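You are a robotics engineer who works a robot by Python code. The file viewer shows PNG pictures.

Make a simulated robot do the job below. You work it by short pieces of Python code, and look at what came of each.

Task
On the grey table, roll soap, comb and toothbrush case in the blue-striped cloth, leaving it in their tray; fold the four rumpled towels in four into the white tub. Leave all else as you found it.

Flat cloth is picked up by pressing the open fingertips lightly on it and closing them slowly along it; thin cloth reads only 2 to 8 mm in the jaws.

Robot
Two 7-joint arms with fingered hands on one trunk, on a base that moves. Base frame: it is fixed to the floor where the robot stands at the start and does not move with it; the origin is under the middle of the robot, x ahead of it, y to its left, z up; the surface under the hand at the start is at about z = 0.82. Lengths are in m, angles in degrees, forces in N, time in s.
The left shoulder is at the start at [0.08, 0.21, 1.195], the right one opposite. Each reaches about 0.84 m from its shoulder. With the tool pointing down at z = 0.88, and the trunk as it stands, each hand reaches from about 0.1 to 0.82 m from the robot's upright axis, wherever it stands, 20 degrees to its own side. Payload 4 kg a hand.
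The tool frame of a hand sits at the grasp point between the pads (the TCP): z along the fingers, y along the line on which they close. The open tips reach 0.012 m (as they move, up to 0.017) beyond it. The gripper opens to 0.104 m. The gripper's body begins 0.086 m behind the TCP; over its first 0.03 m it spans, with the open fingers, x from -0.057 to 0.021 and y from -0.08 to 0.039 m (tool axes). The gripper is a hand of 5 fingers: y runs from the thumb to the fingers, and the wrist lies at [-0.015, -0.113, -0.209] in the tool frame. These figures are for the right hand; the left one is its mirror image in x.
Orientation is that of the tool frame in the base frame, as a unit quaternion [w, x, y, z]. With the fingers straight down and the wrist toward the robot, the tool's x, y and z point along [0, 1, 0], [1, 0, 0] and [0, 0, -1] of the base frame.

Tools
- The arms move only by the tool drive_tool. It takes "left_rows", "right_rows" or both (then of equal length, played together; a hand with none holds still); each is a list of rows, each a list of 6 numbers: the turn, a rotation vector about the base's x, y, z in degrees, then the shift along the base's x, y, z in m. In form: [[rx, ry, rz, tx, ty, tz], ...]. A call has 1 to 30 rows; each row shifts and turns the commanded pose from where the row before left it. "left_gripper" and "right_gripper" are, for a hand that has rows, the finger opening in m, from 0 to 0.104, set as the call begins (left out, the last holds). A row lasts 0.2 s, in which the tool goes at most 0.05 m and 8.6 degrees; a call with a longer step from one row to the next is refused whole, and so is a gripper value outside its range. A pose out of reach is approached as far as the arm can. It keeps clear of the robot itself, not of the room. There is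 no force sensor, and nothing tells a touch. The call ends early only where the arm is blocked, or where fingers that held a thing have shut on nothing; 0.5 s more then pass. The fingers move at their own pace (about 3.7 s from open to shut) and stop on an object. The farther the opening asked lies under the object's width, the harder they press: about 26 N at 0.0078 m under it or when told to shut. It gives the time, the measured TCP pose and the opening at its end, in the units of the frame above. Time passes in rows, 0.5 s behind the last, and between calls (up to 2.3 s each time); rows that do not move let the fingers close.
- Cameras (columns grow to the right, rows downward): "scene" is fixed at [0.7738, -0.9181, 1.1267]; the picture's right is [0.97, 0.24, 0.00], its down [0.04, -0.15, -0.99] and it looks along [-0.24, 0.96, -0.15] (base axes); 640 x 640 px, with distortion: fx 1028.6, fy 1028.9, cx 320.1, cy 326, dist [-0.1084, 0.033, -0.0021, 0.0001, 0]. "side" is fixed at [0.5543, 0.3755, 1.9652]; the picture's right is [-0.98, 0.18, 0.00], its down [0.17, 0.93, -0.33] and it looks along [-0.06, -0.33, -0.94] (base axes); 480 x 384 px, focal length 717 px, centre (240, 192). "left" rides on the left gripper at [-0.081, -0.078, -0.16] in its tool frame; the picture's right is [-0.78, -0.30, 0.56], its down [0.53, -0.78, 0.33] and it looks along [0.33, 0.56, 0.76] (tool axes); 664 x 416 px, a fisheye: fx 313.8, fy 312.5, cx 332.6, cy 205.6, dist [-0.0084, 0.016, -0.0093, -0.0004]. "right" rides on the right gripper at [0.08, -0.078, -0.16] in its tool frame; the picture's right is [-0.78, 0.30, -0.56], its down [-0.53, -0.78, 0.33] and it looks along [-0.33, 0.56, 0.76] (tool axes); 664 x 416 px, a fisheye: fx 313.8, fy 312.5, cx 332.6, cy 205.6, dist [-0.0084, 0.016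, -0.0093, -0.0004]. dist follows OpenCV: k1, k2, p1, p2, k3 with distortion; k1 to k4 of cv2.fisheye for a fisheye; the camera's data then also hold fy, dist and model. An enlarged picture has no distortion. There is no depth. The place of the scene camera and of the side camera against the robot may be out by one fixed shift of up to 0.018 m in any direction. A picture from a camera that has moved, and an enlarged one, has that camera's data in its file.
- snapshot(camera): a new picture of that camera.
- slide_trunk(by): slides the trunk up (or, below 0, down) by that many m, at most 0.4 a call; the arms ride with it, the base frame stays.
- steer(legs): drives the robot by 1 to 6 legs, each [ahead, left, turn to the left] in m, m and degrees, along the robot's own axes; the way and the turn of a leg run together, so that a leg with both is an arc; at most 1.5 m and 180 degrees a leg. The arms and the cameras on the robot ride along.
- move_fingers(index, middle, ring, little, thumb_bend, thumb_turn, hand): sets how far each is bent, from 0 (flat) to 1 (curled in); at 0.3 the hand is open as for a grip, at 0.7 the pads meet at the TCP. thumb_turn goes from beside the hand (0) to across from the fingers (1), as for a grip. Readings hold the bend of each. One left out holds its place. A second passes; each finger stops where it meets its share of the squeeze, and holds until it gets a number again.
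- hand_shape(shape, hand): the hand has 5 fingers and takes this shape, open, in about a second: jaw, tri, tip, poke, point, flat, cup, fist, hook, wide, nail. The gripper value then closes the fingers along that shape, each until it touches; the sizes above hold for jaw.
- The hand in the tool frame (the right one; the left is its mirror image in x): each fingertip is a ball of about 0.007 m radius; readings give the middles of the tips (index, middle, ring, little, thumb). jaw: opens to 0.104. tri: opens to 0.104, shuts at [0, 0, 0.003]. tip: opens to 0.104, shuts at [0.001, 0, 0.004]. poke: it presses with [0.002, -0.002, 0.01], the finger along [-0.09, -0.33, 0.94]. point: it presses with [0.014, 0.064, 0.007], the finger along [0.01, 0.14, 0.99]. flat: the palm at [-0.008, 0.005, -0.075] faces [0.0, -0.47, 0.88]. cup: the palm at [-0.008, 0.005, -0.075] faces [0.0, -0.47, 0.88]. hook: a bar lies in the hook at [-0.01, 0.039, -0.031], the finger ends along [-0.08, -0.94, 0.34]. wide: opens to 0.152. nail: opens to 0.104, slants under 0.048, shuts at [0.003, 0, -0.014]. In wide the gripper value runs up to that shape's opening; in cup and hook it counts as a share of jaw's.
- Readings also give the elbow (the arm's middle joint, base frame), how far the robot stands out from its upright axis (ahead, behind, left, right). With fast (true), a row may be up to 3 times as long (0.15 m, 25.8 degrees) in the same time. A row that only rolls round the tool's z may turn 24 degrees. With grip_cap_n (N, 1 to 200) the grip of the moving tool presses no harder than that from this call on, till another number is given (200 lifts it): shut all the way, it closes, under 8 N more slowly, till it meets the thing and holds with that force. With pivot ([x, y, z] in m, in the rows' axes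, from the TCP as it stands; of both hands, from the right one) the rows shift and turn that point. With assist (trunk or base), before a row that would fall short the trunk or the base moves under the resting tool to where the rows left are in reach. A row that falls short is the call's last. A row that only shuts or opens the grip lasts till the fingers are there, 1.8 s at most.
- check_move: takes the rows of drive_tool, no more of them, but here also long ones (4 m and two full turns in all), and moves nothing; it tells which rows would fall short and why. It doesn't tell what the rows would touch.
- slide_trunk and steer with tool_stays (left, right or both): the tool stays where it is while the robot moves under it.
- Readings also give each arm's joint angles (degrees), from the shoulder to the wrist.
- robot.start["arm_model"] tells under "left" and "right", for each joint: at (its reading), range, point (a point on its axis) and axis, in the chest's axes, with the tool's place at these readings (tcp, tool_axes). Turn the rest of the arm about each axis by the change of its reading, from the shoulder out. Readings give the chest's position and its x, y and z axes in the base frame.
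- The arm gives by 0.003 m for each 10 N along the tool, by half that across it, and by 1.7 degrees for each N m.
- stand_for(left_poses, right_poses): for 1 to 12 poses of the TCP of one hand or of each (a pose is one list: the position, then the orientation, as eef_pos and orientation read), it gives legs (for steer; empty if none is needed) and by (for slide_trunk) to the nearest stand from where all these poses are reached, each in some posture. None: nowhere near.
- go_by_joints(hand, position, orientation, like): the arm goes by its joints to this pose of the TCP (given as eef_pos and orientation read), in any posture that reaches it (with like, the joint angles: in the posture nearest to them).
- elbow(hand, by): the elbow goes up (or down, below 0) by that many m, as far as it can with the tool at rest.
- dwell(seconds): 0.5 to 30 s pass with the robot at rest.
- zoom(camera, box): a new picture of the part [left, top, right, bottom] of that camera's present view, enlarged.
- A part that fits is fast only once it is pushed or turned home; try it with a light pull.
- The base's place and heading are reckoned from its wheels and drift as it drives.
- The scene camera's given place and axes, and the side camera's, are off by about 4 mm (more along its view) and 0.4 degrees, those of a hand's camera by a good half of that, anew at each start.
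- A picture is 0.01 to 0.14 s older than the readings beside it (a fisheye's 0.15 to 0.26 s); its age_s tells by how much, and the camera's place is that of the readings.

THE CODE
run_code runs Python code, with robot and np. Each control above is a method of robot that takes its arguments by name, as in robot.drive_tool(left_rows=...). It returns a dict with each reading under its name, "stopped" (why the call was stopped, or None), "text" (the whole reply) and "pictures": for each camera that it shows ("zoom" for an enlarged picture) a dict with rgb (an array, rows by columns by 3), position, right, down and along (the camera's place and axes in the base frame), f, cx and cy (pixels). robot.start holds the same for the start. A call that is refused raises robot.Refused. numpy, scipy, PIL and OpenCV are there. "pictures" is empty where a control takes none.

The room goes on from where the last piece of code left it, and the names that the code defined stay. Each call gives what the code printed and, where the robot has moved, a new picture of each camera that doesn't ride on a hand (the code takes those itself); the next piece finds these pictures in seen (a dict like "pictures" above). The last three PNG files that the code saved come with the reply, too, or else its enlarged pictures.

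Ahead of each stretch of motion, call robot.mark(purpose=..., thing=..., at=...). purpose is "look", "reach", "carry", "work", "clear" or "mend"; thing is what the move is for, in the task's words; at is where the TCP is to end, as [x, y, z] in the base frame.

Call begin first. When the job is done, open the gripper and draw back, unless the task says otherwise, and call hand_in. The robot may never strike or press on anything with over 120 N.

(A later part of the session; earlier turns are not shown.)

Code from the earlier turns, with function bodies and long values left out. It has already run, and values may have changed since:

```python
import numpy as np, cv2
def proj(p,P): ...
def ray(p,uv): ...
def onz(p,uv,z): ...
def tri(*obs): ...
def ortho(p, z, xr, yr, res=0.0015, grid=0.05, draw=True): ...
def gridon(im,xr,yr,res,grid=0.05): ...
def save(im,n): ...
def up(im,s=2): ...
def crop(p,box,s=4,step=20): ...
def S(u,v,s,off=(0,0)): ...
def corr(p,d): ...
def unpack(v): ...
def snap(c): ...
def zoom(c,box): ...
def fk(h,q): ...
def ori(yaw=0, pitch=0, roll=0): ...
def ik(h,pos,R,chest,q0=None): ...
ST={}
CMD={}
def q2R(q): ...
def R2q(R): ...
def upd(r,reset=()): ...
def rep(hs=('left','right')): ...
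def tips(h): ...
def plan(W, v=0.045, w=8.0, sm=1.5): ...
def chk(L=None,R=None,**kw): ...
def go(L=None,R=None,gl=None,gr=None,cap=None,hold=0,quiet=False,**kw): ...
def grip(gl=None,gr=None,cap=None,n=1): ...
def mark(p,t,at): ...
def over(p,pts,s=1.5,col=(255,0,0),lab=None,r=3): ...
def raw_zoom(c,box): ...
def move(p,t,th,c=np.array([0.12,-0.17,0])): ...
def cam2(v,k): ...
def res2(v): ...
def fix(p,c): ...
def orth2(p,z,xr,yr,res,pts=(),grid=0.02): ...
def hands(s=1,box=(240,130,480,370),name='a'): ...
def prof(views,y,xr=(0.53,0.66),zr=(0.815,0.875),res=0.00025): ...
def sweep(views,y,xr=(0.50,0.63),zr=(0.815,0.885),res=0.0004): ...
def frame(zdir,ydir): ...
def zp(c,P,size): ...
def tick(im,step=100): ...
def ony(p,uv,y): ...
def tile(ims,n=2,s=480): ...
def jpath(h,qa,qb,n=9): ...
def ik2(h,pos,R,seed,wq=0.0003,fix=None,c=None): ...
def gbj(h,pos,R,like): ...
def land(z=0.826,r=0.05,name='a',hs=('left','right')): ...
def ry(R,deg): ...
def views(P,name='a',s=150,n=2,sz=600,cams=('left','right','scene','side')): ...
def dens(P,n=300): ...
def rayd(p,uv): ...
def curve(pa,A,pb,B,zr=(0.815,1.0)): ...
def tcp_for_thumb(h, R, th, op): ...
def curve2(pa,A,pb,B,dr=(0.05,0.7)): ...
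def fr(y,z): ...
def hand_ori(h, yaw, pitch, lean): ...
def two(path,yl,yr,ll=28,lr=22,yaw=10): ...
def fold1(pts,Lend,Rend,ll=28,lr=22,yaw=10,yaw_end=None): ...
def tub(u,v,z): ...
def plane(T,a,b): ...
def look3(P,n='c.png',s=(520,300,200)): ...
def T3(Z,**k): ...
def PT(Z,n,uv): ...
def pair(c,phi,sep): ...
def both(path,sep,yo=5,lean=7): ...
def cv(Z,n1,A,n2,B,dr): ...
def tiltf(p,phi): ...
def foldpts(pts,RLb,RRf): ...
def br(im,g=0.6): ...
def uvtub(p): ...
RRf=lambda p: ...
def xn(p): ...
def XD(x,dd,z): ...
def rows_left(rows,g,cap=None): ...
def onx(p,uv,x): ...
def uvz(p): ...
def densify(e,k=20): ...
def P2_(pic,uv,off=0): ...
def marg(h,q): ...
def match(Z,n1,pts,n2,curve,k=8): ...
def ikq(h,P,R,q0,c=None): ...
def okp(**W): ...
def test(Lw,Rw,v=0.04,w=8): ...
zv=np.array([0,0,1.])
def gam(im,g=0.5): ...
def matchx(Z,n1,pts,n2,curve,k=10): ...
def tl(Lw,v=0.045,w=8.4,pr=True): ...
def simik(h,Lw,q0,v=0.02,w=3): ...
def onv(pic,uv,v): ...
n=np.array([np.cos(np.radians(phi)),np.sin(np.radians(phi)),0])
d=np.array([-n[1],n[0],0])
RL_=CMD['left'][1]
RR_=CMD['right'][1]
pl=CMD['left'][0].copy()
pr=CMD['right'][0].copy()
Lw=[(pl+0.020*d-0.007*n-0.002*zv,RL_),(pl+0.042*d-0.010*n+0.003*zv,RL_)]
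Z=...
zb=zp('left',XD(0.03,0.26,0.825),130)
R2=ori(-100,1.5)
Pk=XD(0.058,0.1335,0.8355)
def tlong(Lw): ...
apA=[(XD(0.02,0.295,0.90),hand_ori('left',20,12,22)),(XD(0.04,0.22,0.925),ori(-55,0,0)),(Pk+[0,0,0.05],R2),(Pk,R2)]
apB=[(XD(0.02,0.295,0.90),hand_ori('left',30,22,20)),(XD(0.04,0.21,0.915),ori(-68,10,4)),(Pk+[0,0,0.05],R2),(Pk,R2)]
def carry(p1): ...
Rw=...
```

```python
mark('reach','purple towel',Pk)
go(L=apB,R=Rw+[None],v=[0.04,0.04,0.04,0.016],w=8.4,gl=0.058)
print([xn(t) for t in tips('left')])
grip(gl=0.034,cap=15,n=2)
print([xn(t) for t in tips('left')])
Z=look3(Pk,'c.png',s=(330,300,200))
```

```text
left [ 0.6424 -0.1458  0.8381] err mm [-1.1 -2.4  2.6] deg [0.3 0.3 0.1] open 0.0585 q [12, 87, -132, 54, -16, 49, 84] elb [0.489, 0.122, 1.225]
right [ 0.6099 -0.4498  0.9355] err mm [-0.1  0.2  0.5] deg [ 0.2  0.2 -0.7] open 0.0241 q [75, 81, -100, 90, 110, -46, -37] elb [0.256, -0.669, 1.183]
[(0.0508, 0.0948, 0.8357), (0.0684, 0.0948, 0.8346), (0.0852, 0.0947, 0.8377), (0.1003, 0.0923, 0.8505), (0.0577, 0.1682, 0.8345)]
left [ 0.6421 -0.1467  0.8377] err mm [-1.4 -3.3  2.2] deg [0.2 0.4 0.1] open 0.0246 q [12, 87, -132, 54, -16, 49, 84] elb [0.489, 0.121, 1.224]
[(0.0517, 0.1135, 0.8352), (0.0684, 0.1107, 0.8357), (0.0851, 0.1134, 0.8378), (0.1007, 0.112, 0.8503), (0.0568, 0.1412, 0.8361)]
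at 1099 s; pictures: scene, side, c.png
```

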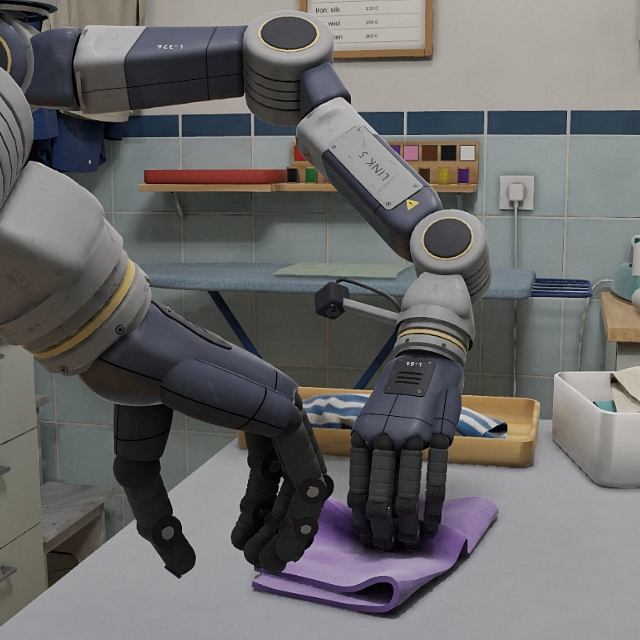

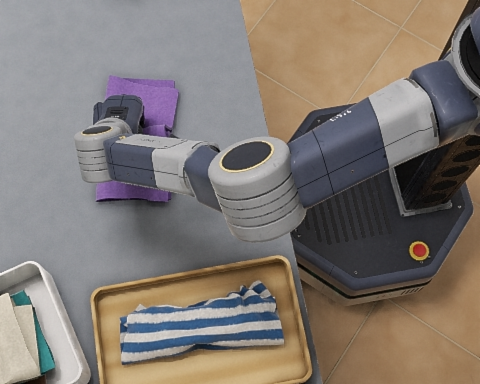

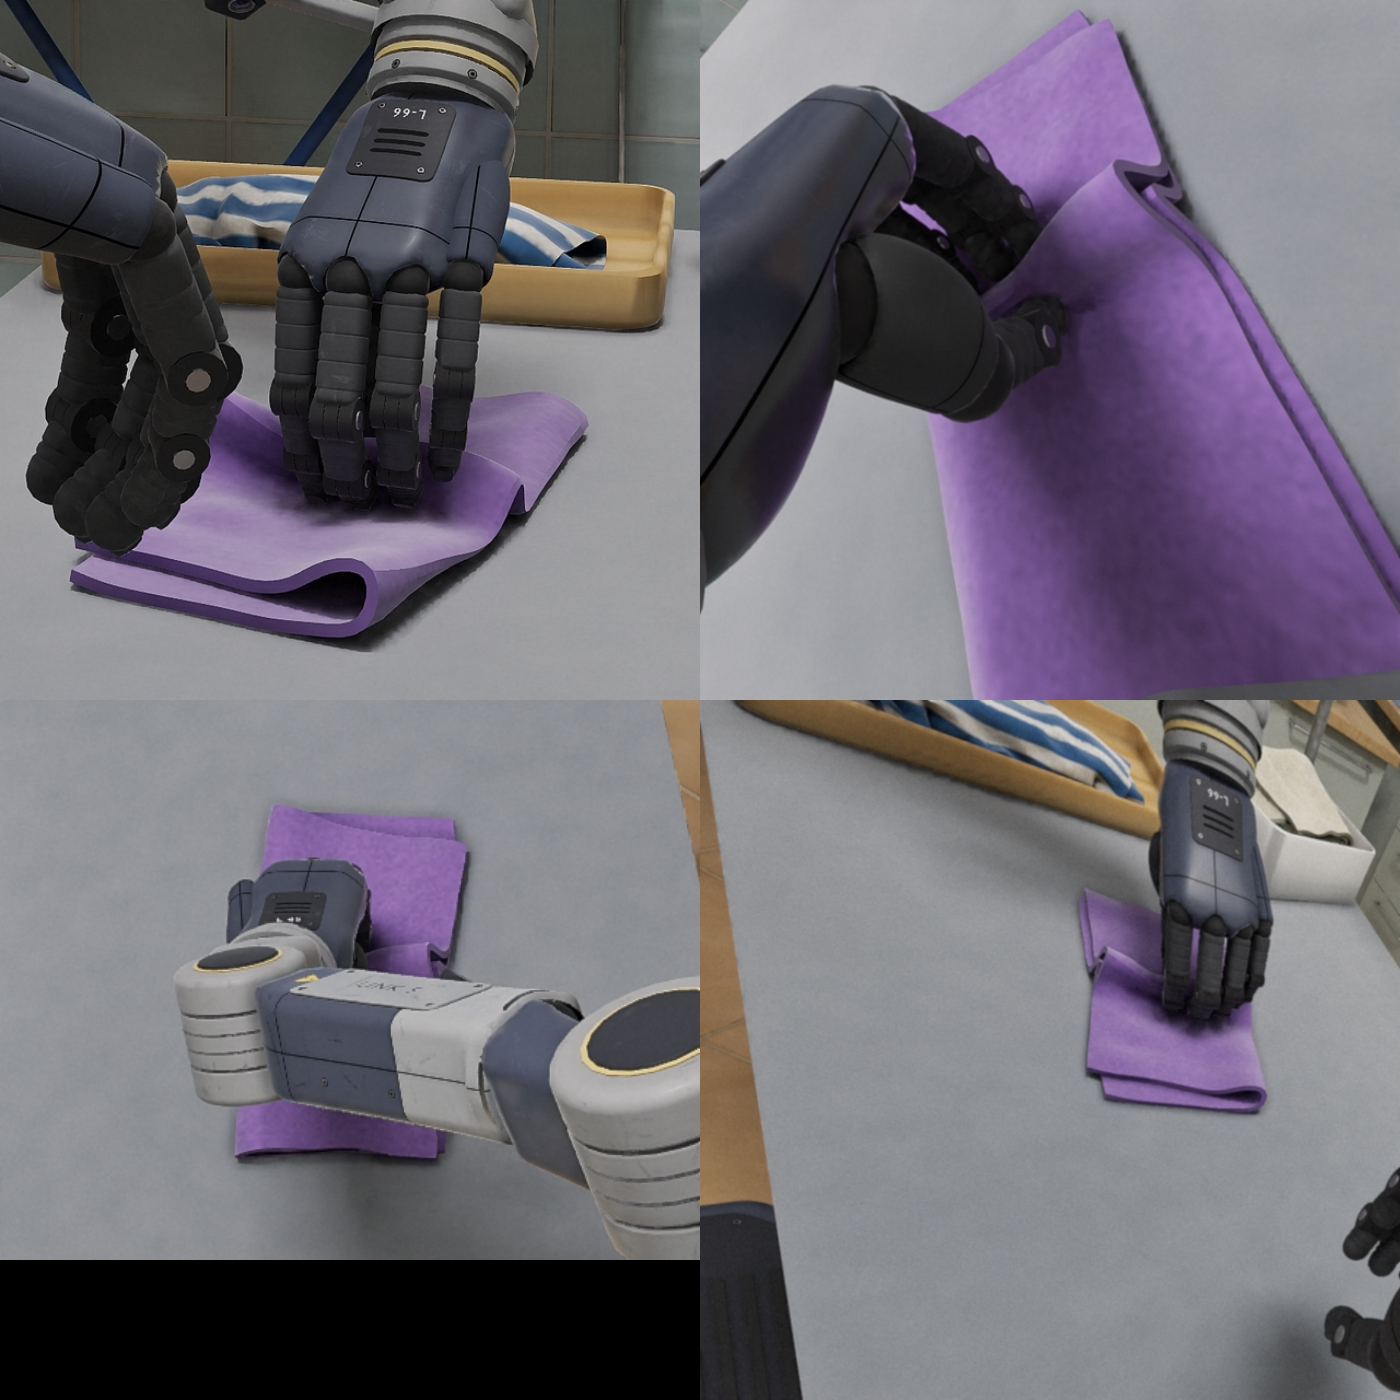

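```python
mark('work','purple towel',Pk+[0,0,0.032])
grip(gl=0,cap=15,n=2)
t=tips('left'); print(t.round(4), np.linalg.norm(t[0]-t[4]))
go(L=[(Pk+[0,0,0.032],ori(-100,2))],v=0.012)
t=tips('left'); print(t.round(4), np.linalg.norm(t[0]-t[4]))
Z=look3(Pk+[0,0,0.01],'c.png',s=(520,300,260))
```

```text
left [ 0.6421 -0.1463  0.8377] err mm [-1.4 -2.9  2.2] deg [0.2 0.4 0.1] open 0.016 q [12, 87, -132, 54, -16, 49, 84] elb [0.489, 0.121, 1.224]
[[ 0.634  -0.159   0.8346]
 [ 0.6512 -0.1622  0.8349]
 [ 0.6673 -0.1623  0.8374]
 [ 0.6815 -0.1659  0.8499]
 [ 0.6437 -0.1394  0.8371]] 0.02201953677986891
left [ 0.6424 -0.1448  0.869 ] err mm [-1.1 -1.4  1.5] deg [0.3 0.1 0. ] open 0.0081 q [15, 90, -128, 58, -21, 50, 88] elb [0.484, 0.136, 1.239]
[[ 0.6338 -0.1548  0.8646]
 [ 0.6508 -0.1583  0.8653]
 [ 0.6694 -0.1566  0.8694]
 [ 0.6833 -0.1594  0.8812]
 [ 0.6444 -0.1384  0.8678]] 0.019814388711237044
at 1102 s; pictures: scene, side, c.png
```

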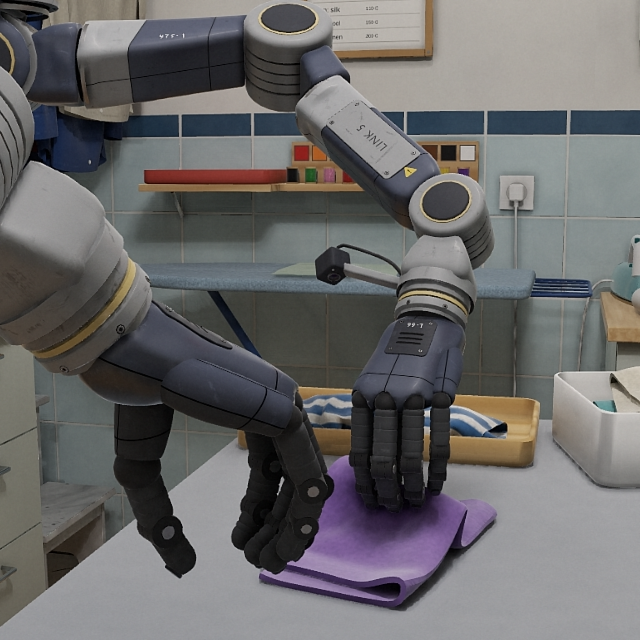

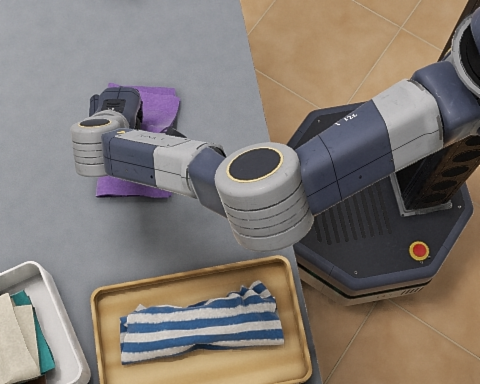

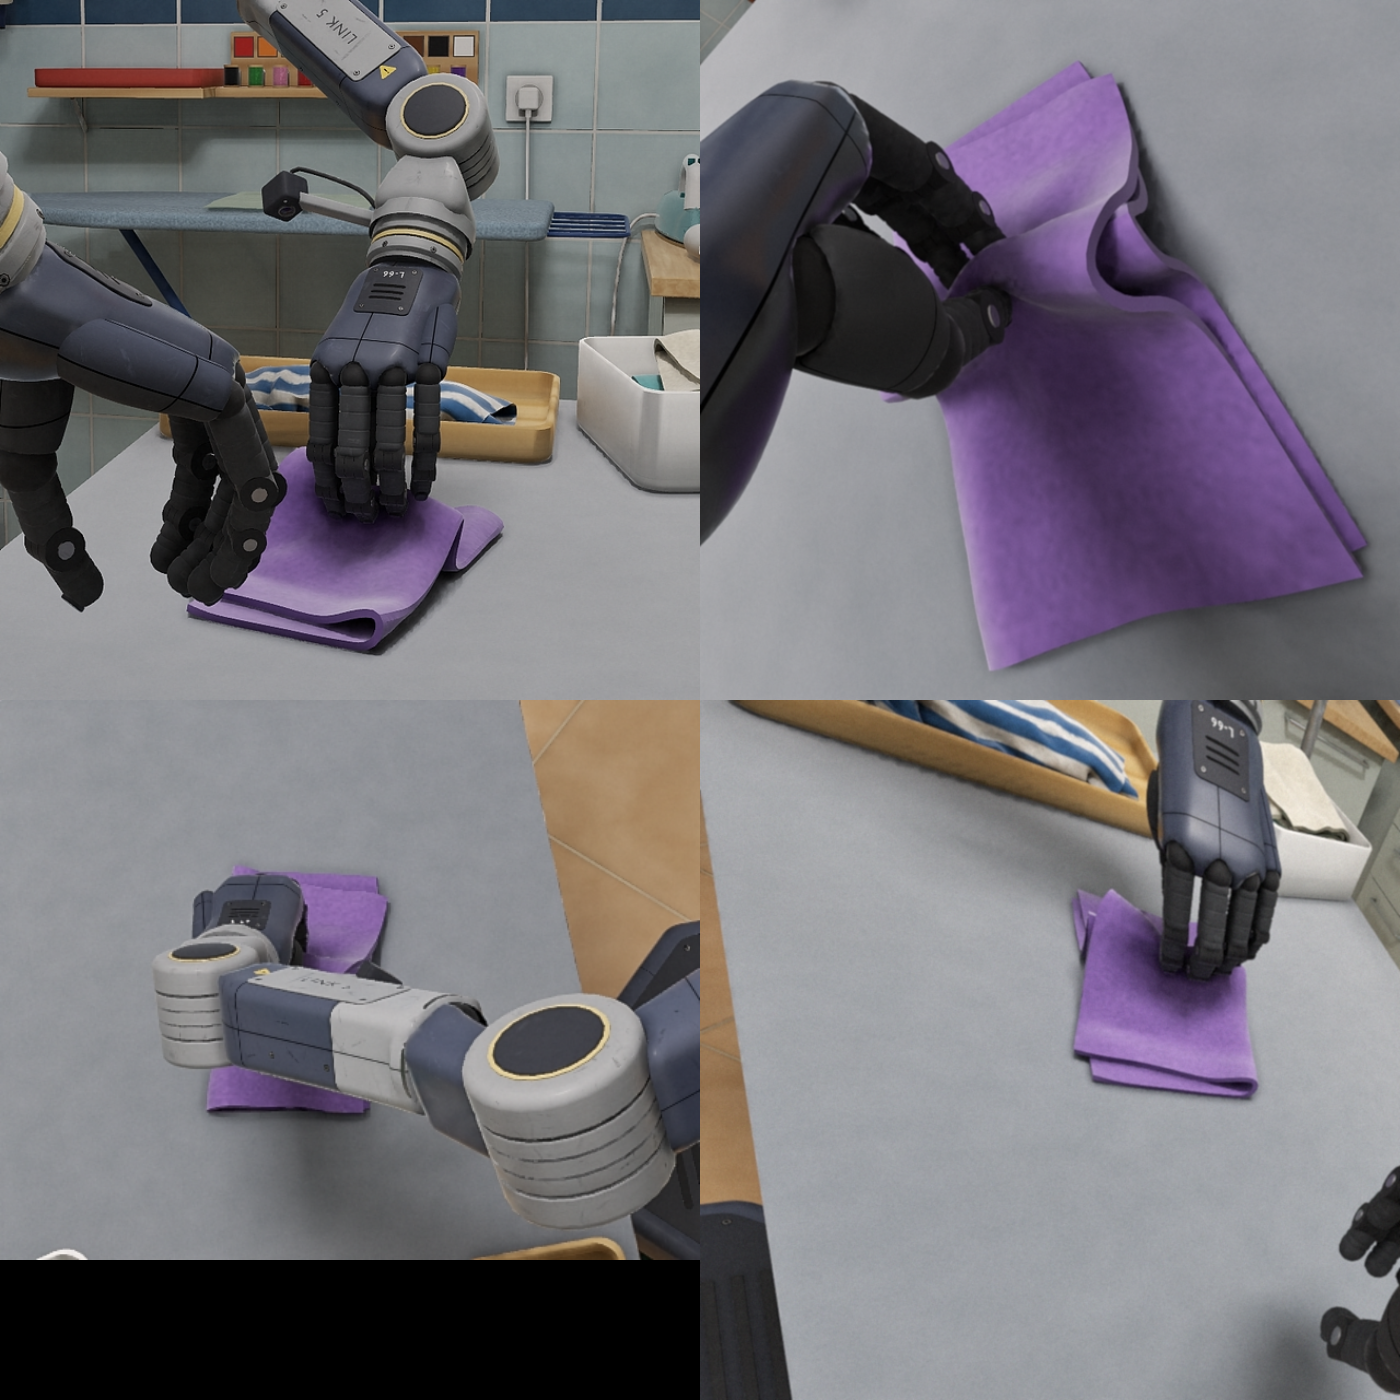

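```python
mark('work','purple towel',Pk+[0,0,0.122])
go(L=[(Pk+[0,0,0.122],ori(-100,3))],v=0.02,cap=12)
t=tips('left'); print(t.round(4), np.linalg.norm(t[0]-t[4]))
Z=look3(Pk+[0,0,0.06],'c.png',s=(400,300,260))
```

```text
left [ 0.6429 -0.1447  0.9601] err mm [-0.6 -1.3  2.6] deg [0.4 0.4 0. ] open 0.0059 q [18, 101, -124, 64, -19, 55, 94] elb [0.471, 0.15, 1.297]
[[ 0.6343 -0.1548  0.9559]
 [ 0.6513 -0.1582  0.9566]
 [ 0.6689 -0.1544  0.9605]
 [ 0.6829 -0.1583  0.9723]
 [ 0.6457 -0.1385  0.9577]] 0.01995645259057833
at 1104 s; pictures: scene, side, c.png
```

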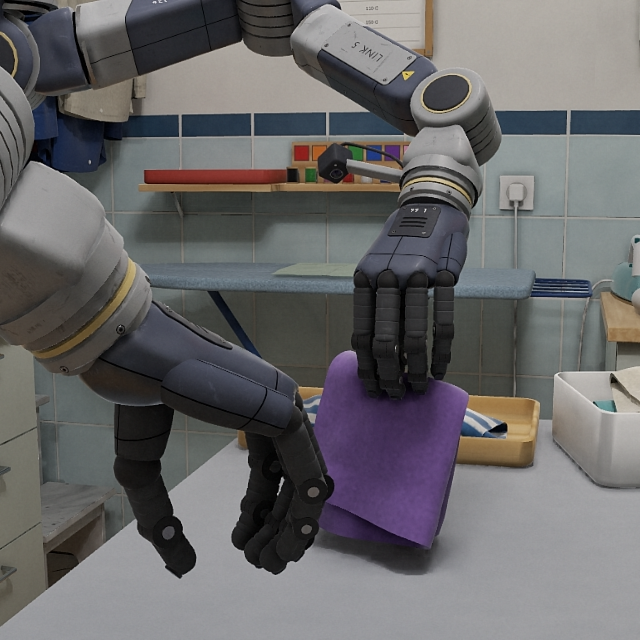

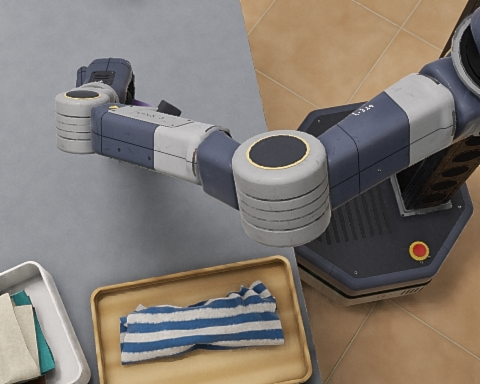

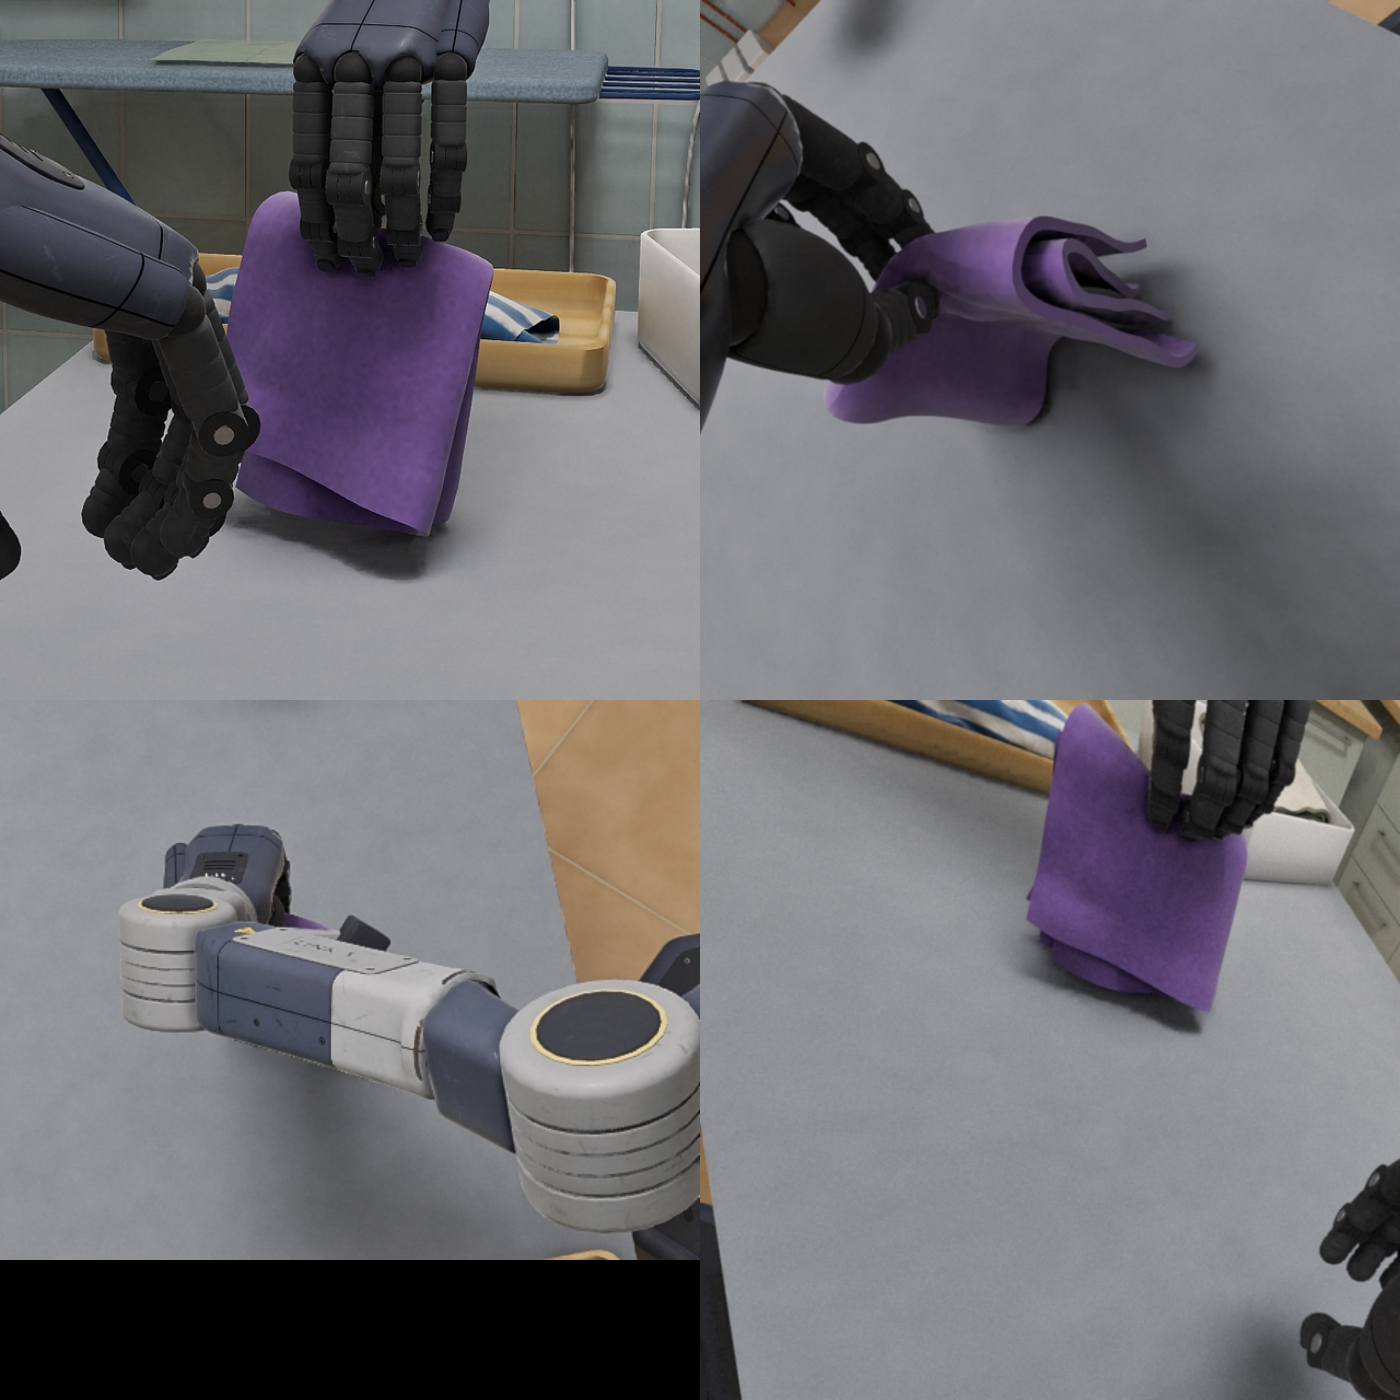

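```python
P0=np.array(ST['left_eef_pos']); Rh=q2R(ST['left_orientation'])
def rel(P): 
    v=Rh.inv().apply(np.array(P)-P0); return v.round(3)
p=T3(Z,a=(432,536),d=(1212,1012)); print('finger spine',rel(p))
p=T3(Z,b=(1146,242),d=(1027,918)); print('finger outer free',rel(p))
p=T3(Z,b=(1140,286),d=(1040,945)); print('2nd',rel(p))
p=T3(Z,b=(1196,352),d=(1029,895)); print('thumb outer?',rel(p))
p=T3(Z,b=(1170,322),d=(1055,960)); print('3rd',rel(p))
p=T3(Z,a=(275,193),d=(1085,703)); print('fold top free',rel(p))
p=T3(Z,a=(443,527),b=(1040,420)); print('thumb spine?',rel(p))
p=T3(Z,a=(443,527),b=(828,403)); print('thumb spine??',rel(p))
Lw=carry(35); tl(Lw,v=0.04,w=7)
zb=zp('left',Pk+[0,0,0.06],200); zd=zp('right',Pk+[0,0,0.06],150)
save(tile([gam(zb['rgb'],0.7),gam(zd['rgb'],0.7)],2,800),'d.png')
```

```text
[ 0.6876 -0.1825  0.8383] [0.0008 0.0008]
finger spine [0.052 0.024 0.123]
[ 0.5705 -0.1384  0.8653] [0.0024 0.0024]
finger outer free [-0.072  0.002  0.096]
[ 0.5825 -0.1313  0.8411] [0.0061 0.0061]
2nd [-0.061 -0.008  0.119]
[ 0.5843 -0.0927  0.851 ] [0.0047 0.0047]
thumb outer? [-0.066 -0.046  0.108]
[ 0.5893 -0.1166  0.8188] [0.0003 0.0003]
3rd [-0.057 -0.025  0.141]
[ 0.6034 -0.1205  0.9779] [0.0007 0.0007]
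fold top free [-0.043 -0.016 -0.018]
[ 0.6805 -0.1145  0.8161] [0.0045 0.0045]
thumb spine? [ 0.033 -0.043  0.142]
[ 0.7245 -0.179   0.8637] [0.0369 0.0369]
thumb spine?? [0.087 0.015 0.097]
23 every row is in reach
at 1107 s; pictures: scene, side, d.png
```

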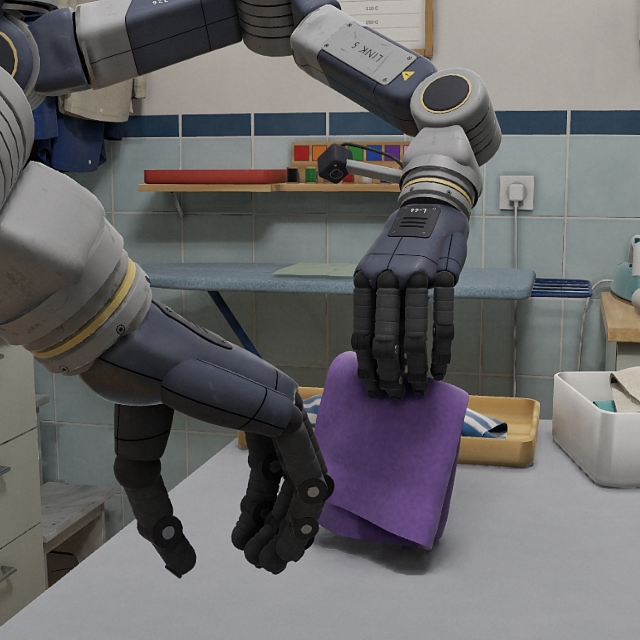

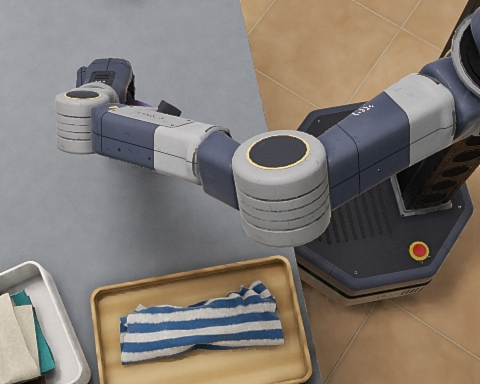

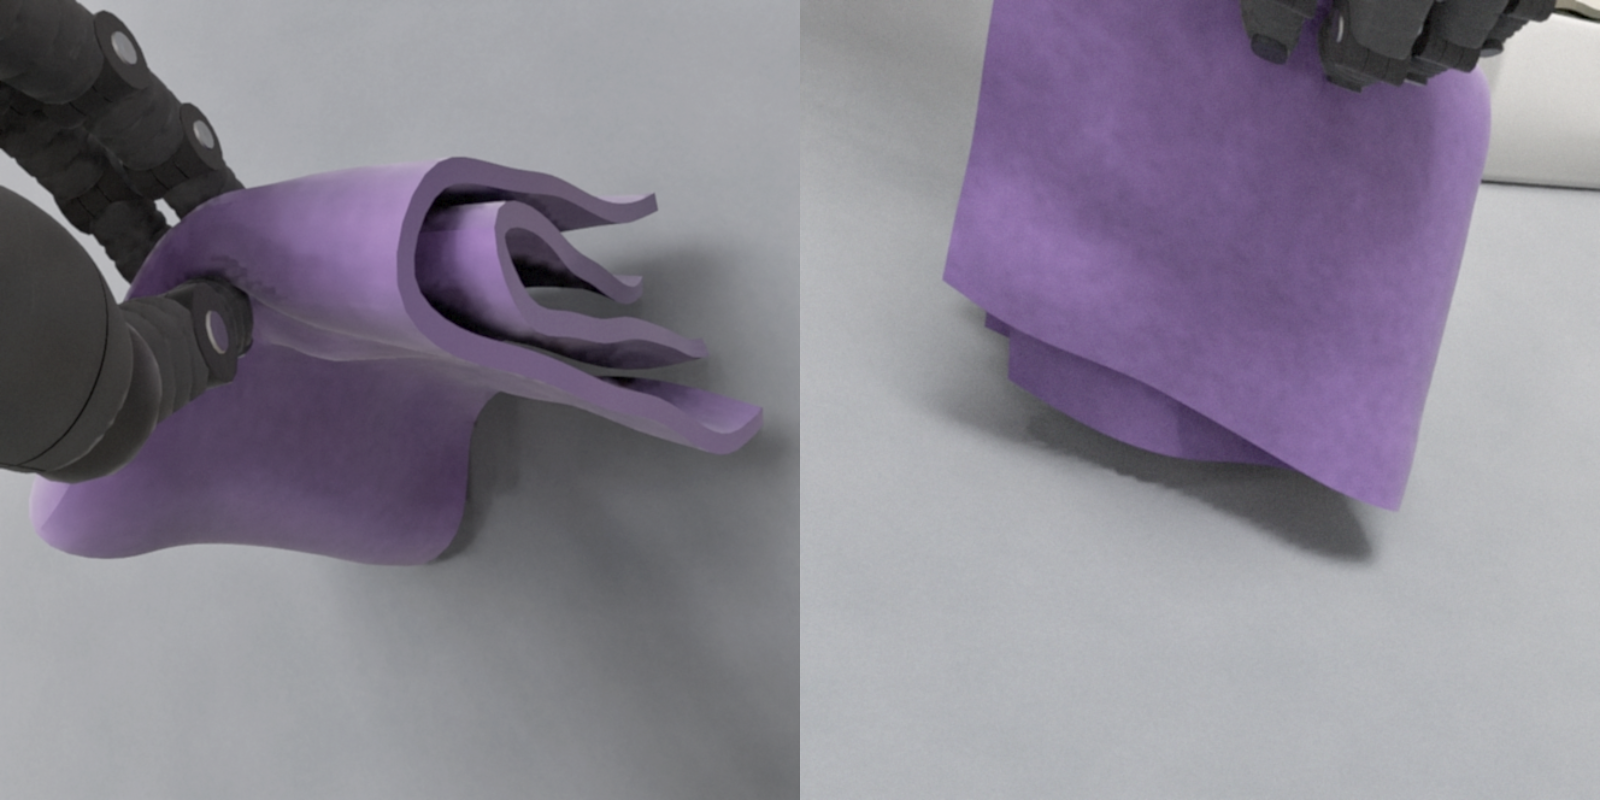

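```python
Lw=carry(35)
Lw[0]=(Pk+[0.004,0.003,0.135],ori(-98,6))
Lw[1]=((0.675,-0.125,0.992),ori(-72,35)); Lw[2]=((0.71,-0.075,1.005),ori(-35,35))
Lw[-1]=(tub(-0.062,-0.011,1.055),ori(16,-3,10))
ok=tl(Lw,v=0.04,w=7)
if not ok:
    Lw=carry(35); Lw[-1]=(tub(-0.062,-0.011,1.052),ori(16,-3,10)); ok=tl(Lw,v=0.04,w=7)
if ok:
    mark('carry','purple towel',Lw[-1][0])
    go(L=Lw,v=0.04,w=7,cap=10)
    t=tips('left'); print(np.linalg.norm(t[0]-t[4]))
    Z=look3(tub(-0.04,0,0.95),'c.png',s=(300,300,220))
```

```text
23 every row is in reach
left [0.825 0.145 1.057] err mm [-1.  -1.3  2. ] deg [-0.6  0.3  0.1] open 0.005 q [29, 101, -103, 46, 80, -65, 35] elb [0.447, 0.201, 1.288]
0.020926060307664165
at 1113 s; pictures: scene, side, c.png
```

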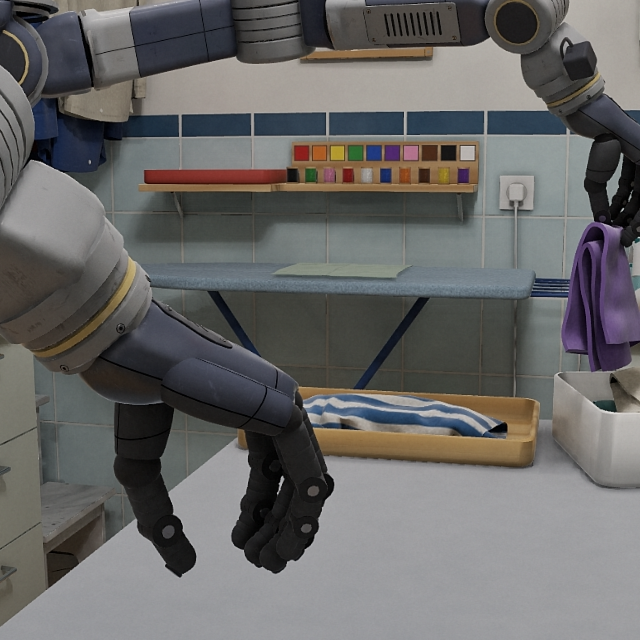

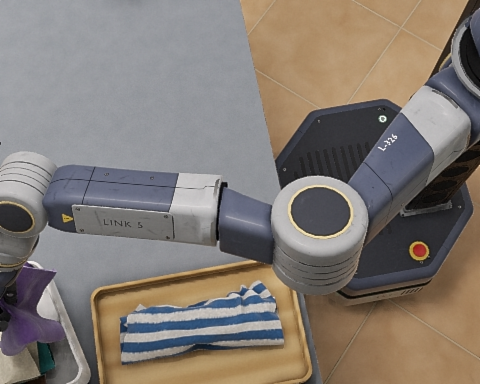

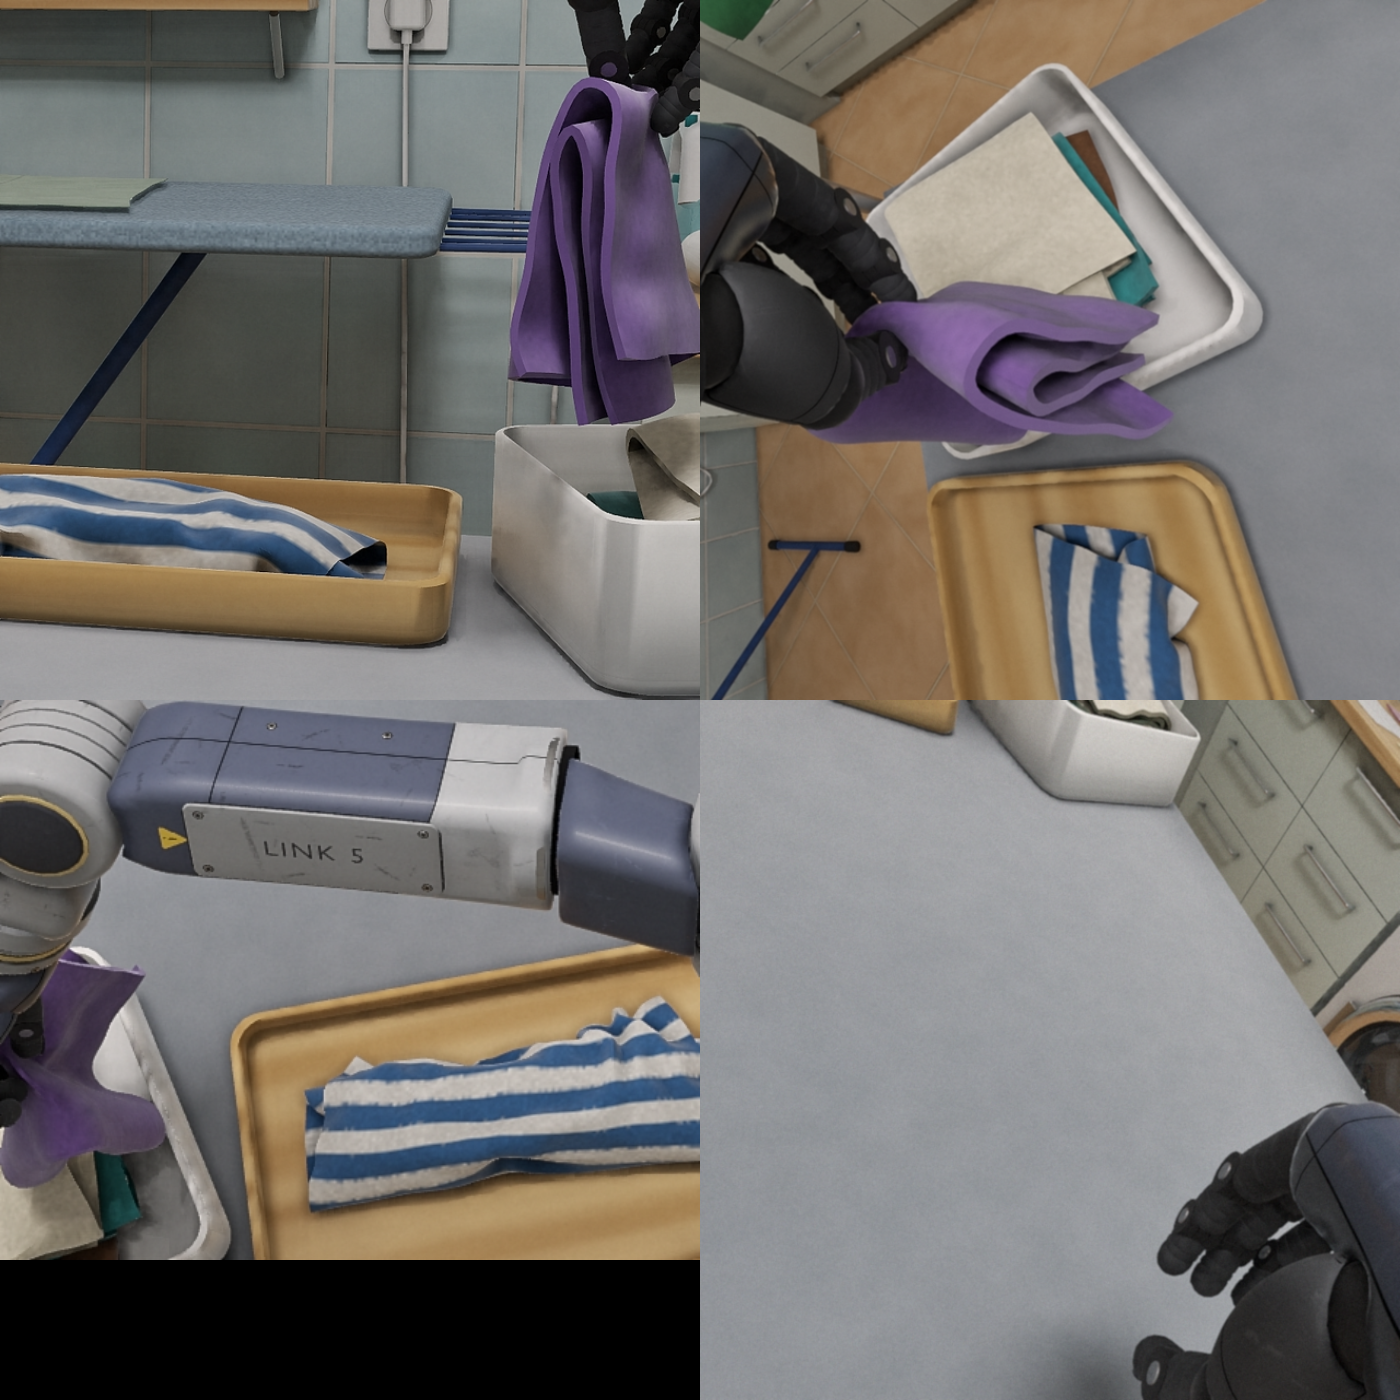

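```python
for nm,k in [('fo',dict(a=(617,360),b=(1158,318))),('2nd',dict(a=(608,420),b=(1143,357))),('3rd',dict(a=(578,420),b=(1143,365))),('to',dict(a=(510,378),b=(1172,415),c=(143,968))),('tspine',dict(c=(160,1135),b=(1015,438))),('foldfree',dict(a=(595,80),b=(975,375)))]:
    p=T3(Z,**k); print(nm,uvz(p))
print(uvz(ST['left_eef_pos']))
P=tub(-0.05,0,0.95)
za=zp('scene',tub(-0.06,-0.03,0.96),200); zb=zp('left',P,200); zc=zp('side',tub(-0.06,0,0.93),150)
save(tile([gam(za['rgb'],0.7),gam(zb['rgb'],0.8),gam(zc['rgb'],0.7)],2,700),'d.png'); Z2=(za,zb,zc,None)
```

```text
[0.8172 0.0819 0.9581] [0.0007 0.0007]
fo (-0.087, -0.071, 0.958)
[0.8101 0.1002 0.9288] [0.0059 0.0059]
2nd (-0.089, -0.051, 0.929)
[0.8022 0.1015 0.9282] [0.0015 0.0015]
3rd (-0.097, -0.048, 0.928)
[0.777  0.0903 0.9477] [0.0022 0.0013 0.0011]
to (-0.124, -0.052, 0.948)
[0.7792 0.1796 0.9241] [0.004 0.004]
tspine (-0.099, 0.033, 0.924)
[0.8016 0.1064 1.0722] [0.0033 0.0033]
foldfree (-0.096, -0.043, 1.072)
(-0.063, -0.012, 1.057)
at 1114 s; pictures: d.png
```

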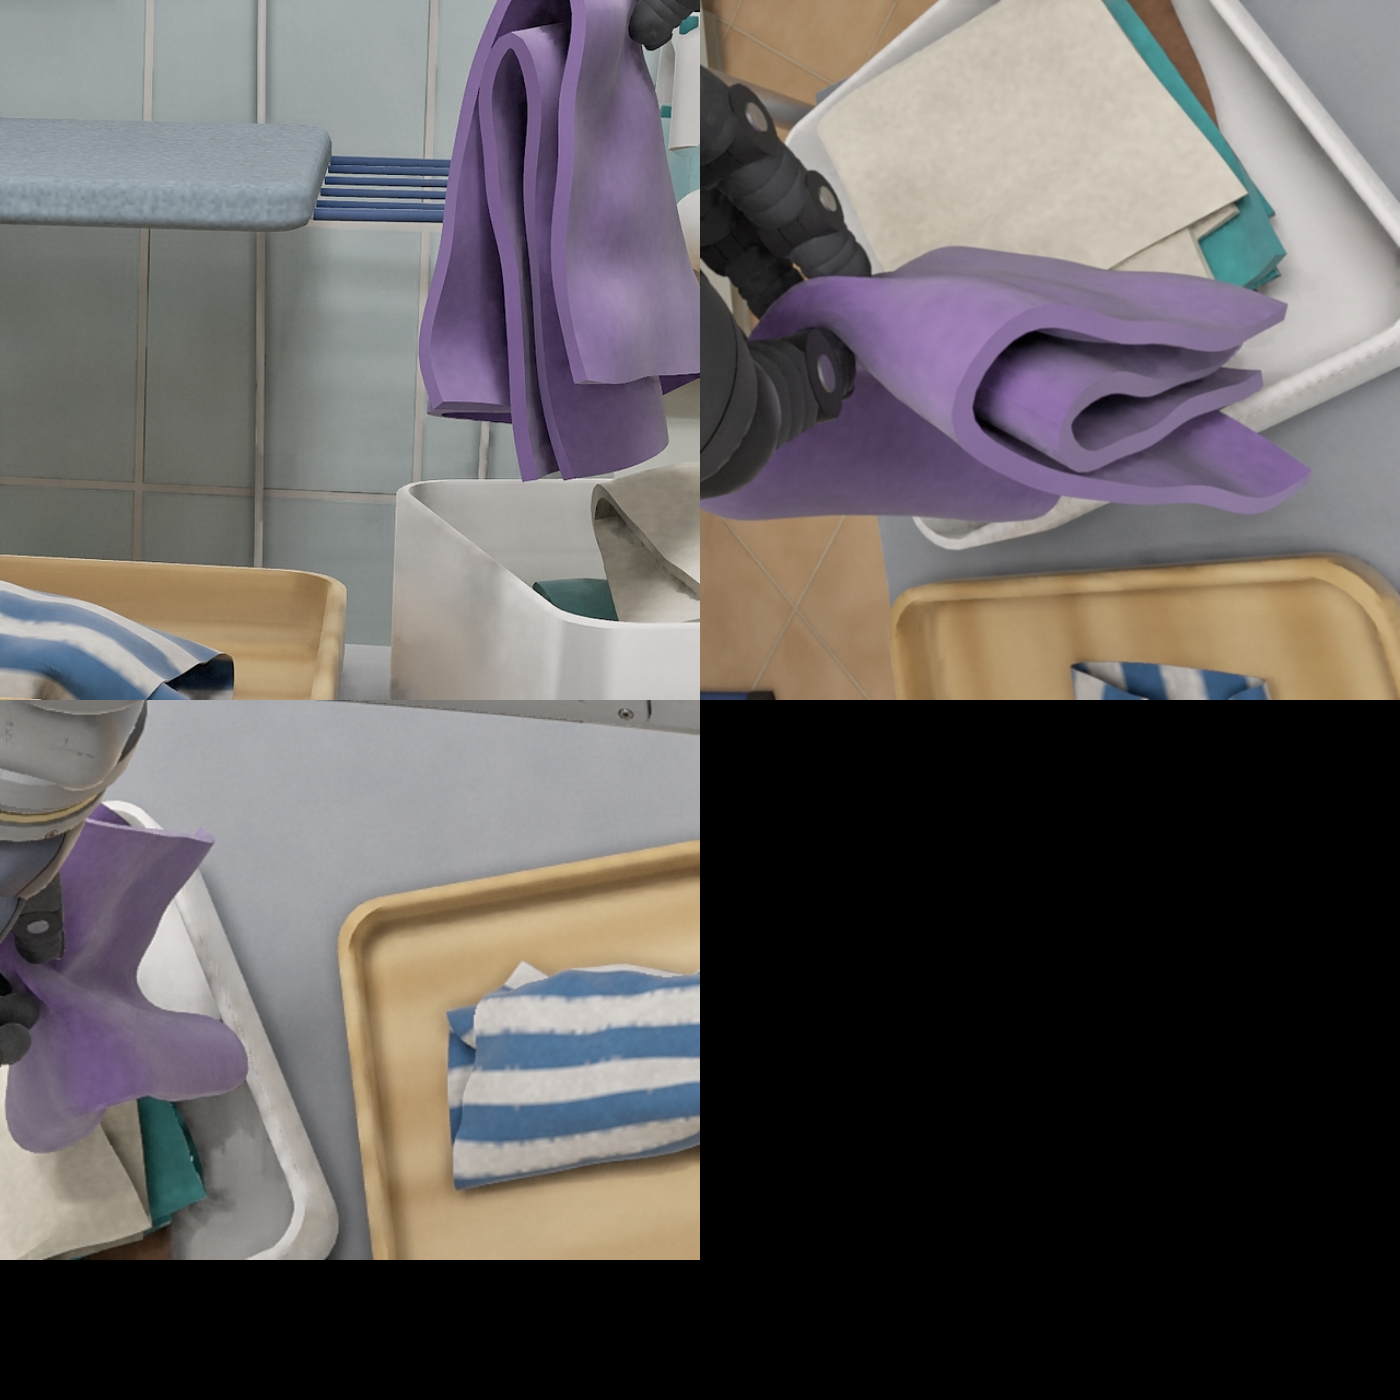

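```python
P0=np.array(ST['left_eef_pos'])
for uv in [(950,248),(1100,266),(1200,276)]:
    for z in (0.93,0.94,0.95,0.96):
        p=onz(*PT(Z2,'b',uv),z); print(uv,uvz(p),round(np.linalg.norm(p-P0),3))
for nm,uv,z in [('cream top corner',(1247,195),0.887),('cream 2',(1238,210),0.884),('cream3',(1192,225),0.88),('cream far right',(1110,0),0.887),('cream far left',(820,125),0.905),('teal corner',(1285,255),0.862)]:
    print(nm,uvz(onz(*PT(Z2,'b',uv),z)))
for nm,uv,z in [('cream nl',(150,1228),0.908),('cream nl2',(175,1222),0.885),('teal',(203,1198),0.865),('purple fold spine',(30,1140),1.04)]:
    print(nm,uvz(onz(*PT(Z2,'c',uv),z)))
# scene rays for the finger-side lower edge
for uv in [(640,383),(699,375),(699,380),(665,440),(600,490),(699,465)]:
    for v in (-0.03,0.0,0.03,0.06):
        print(uv,uvz(onv(*PT(Z2,'a',uv),v)),end=' ')
    print()
```

```text
(950, 248) (-0.013, 0.018, 0.93) 0.14
(950, 248) (-0.018, 0.013, 0.94) 0.128
(950, 248) (-0.022, 0.008, 0.95) 0.117
(950, 248) (-0.026, 0.004, 0.96) 0.105
(1100, 266) (-0.047, -0.026, 0.93) 0.129
(1100, 266) (-0.05, -0.03, 0.94) 0.119
(1100, 266) (-0.053, -0.033, 0.95) 0.11
(1100, 266) (-0.056, -0.036, 0.96) 0.1
(1200, 276) (-0.064, -0.051, 0.93) 0.133
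(1200, 276) (-0.067, -0.054, 0.94) 0.124
(1200, 276) (-0.069, -0.056, 0.95) 0.116
(1200, 276) (-0.072, -0.058, 0.96) 0.108
cream top corner (-0.038, -0.068, 0.887)
cream 2 (-0.04, -0.062, 0.884)
cream3 (-0.035, -0.046, 0.88)
cream far right (0.053, -0.067, 0.887)
cream far left (0.082, 0.064, 0.905)
teal corner (-0.055, -0.063, 0.862)
cream nl (-0.042, 0.07, 0.908)
cream nl2 (-0.047, 0.067, 0.885)
teal (-0.056, 0.059, 0.865)
purple fold spine (-0.043, 0.05, 1.04)
(640, 383) (-0.056, -0.03, 0.951) (640, 383) (-0.046, 0.0, 0.946) (640, 383) (-0.036, 0.03, 0.94) (640, 383) (-0.026, 0.06, 0.935) 
(699, 375) (-0.039, -0.03, 0.953) (699, 375) (-0.028, 0.0, 0.948) (699, 375) (-0.018, 0.03, 0.943) (699, 375) (-0.008, 0.06, 0.937) 
(699, 380) (-0.039, -0.03, 0.952) (699, 380) (-0.028, 0.0, 0.946) (699, 380) (-0.018, 0.03, 0.941) (699, 380) (-0.007, 0.06, 0.936) 
(665, 440) (-0.048, -0.03, 0.934) (665, 440) (-0.038, -0.0, 0.928) (665, 440) (-0.027, 0.03, 0.922) (665, 440) (-0.017, 0.06, 0.917) 
(600, 490) (-0.066, -0.03, 0.919) (600, 490) (-0.056, -0.0, 0.913) (600, 490) (-0.047, 0.03, 0.907) (600, 490) (-0.037, 0.06, 0.901) 
(699, 465) (-0.037, -0.03, 0.927) (699, 465) (-0.027, -0.0, 0.921) (699, 465) (-0.016, 0.03, 0.915) (699, 465) (-0.006, 0.06, 0.908)
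at 1114 s; pictures: none, as the robot has not moved
```

```python
Lw=[(tub(-0.070,-0.010,1.040),ori(26,-8,10))]
later=[(tub(-0.05,-0.010,1.022),ori(25,-6,10)),(tub(-0.015,-0.010,1.012),ori(22,0,13)),(tub(0.025,-0.011,0.985),ori(17,10,13)),(tub(0.046,-0.011,0.945),ori(14,19,10))]
ok=tl(Lw+later,v=0.012,w=4)
if ok:
    mark('carry','purple towel',later[-1][0])
    go(L=Lw,v=0.01,w=4)
    za=zp('scene',tub(-0.06,-0.03,0.95),200); zb=zp('left',tub(-0.05,0,0.94),200); zc=zp('side',tub(-0.06,0,0.93),150)
    save(tile([gam(za['rgb'],0.7),gam(zb['rgb'],0.8),gam(zc['rgb'],0.7)],2,700),'d.png'); Z2=(za,zb,zc,None)
```

```text
18 every row is in reach
left [0.8173 0.1447 1.0418] err mm [-0.7 -0.5  1.8] deg [-0.3  0.1 -0.1] open 0.005 q [24, 99, -103, 39, 80, -72, 40] elb [0.461, 0.18, 1.278]
at 1116 s; pictures: scene, side, d.png
```

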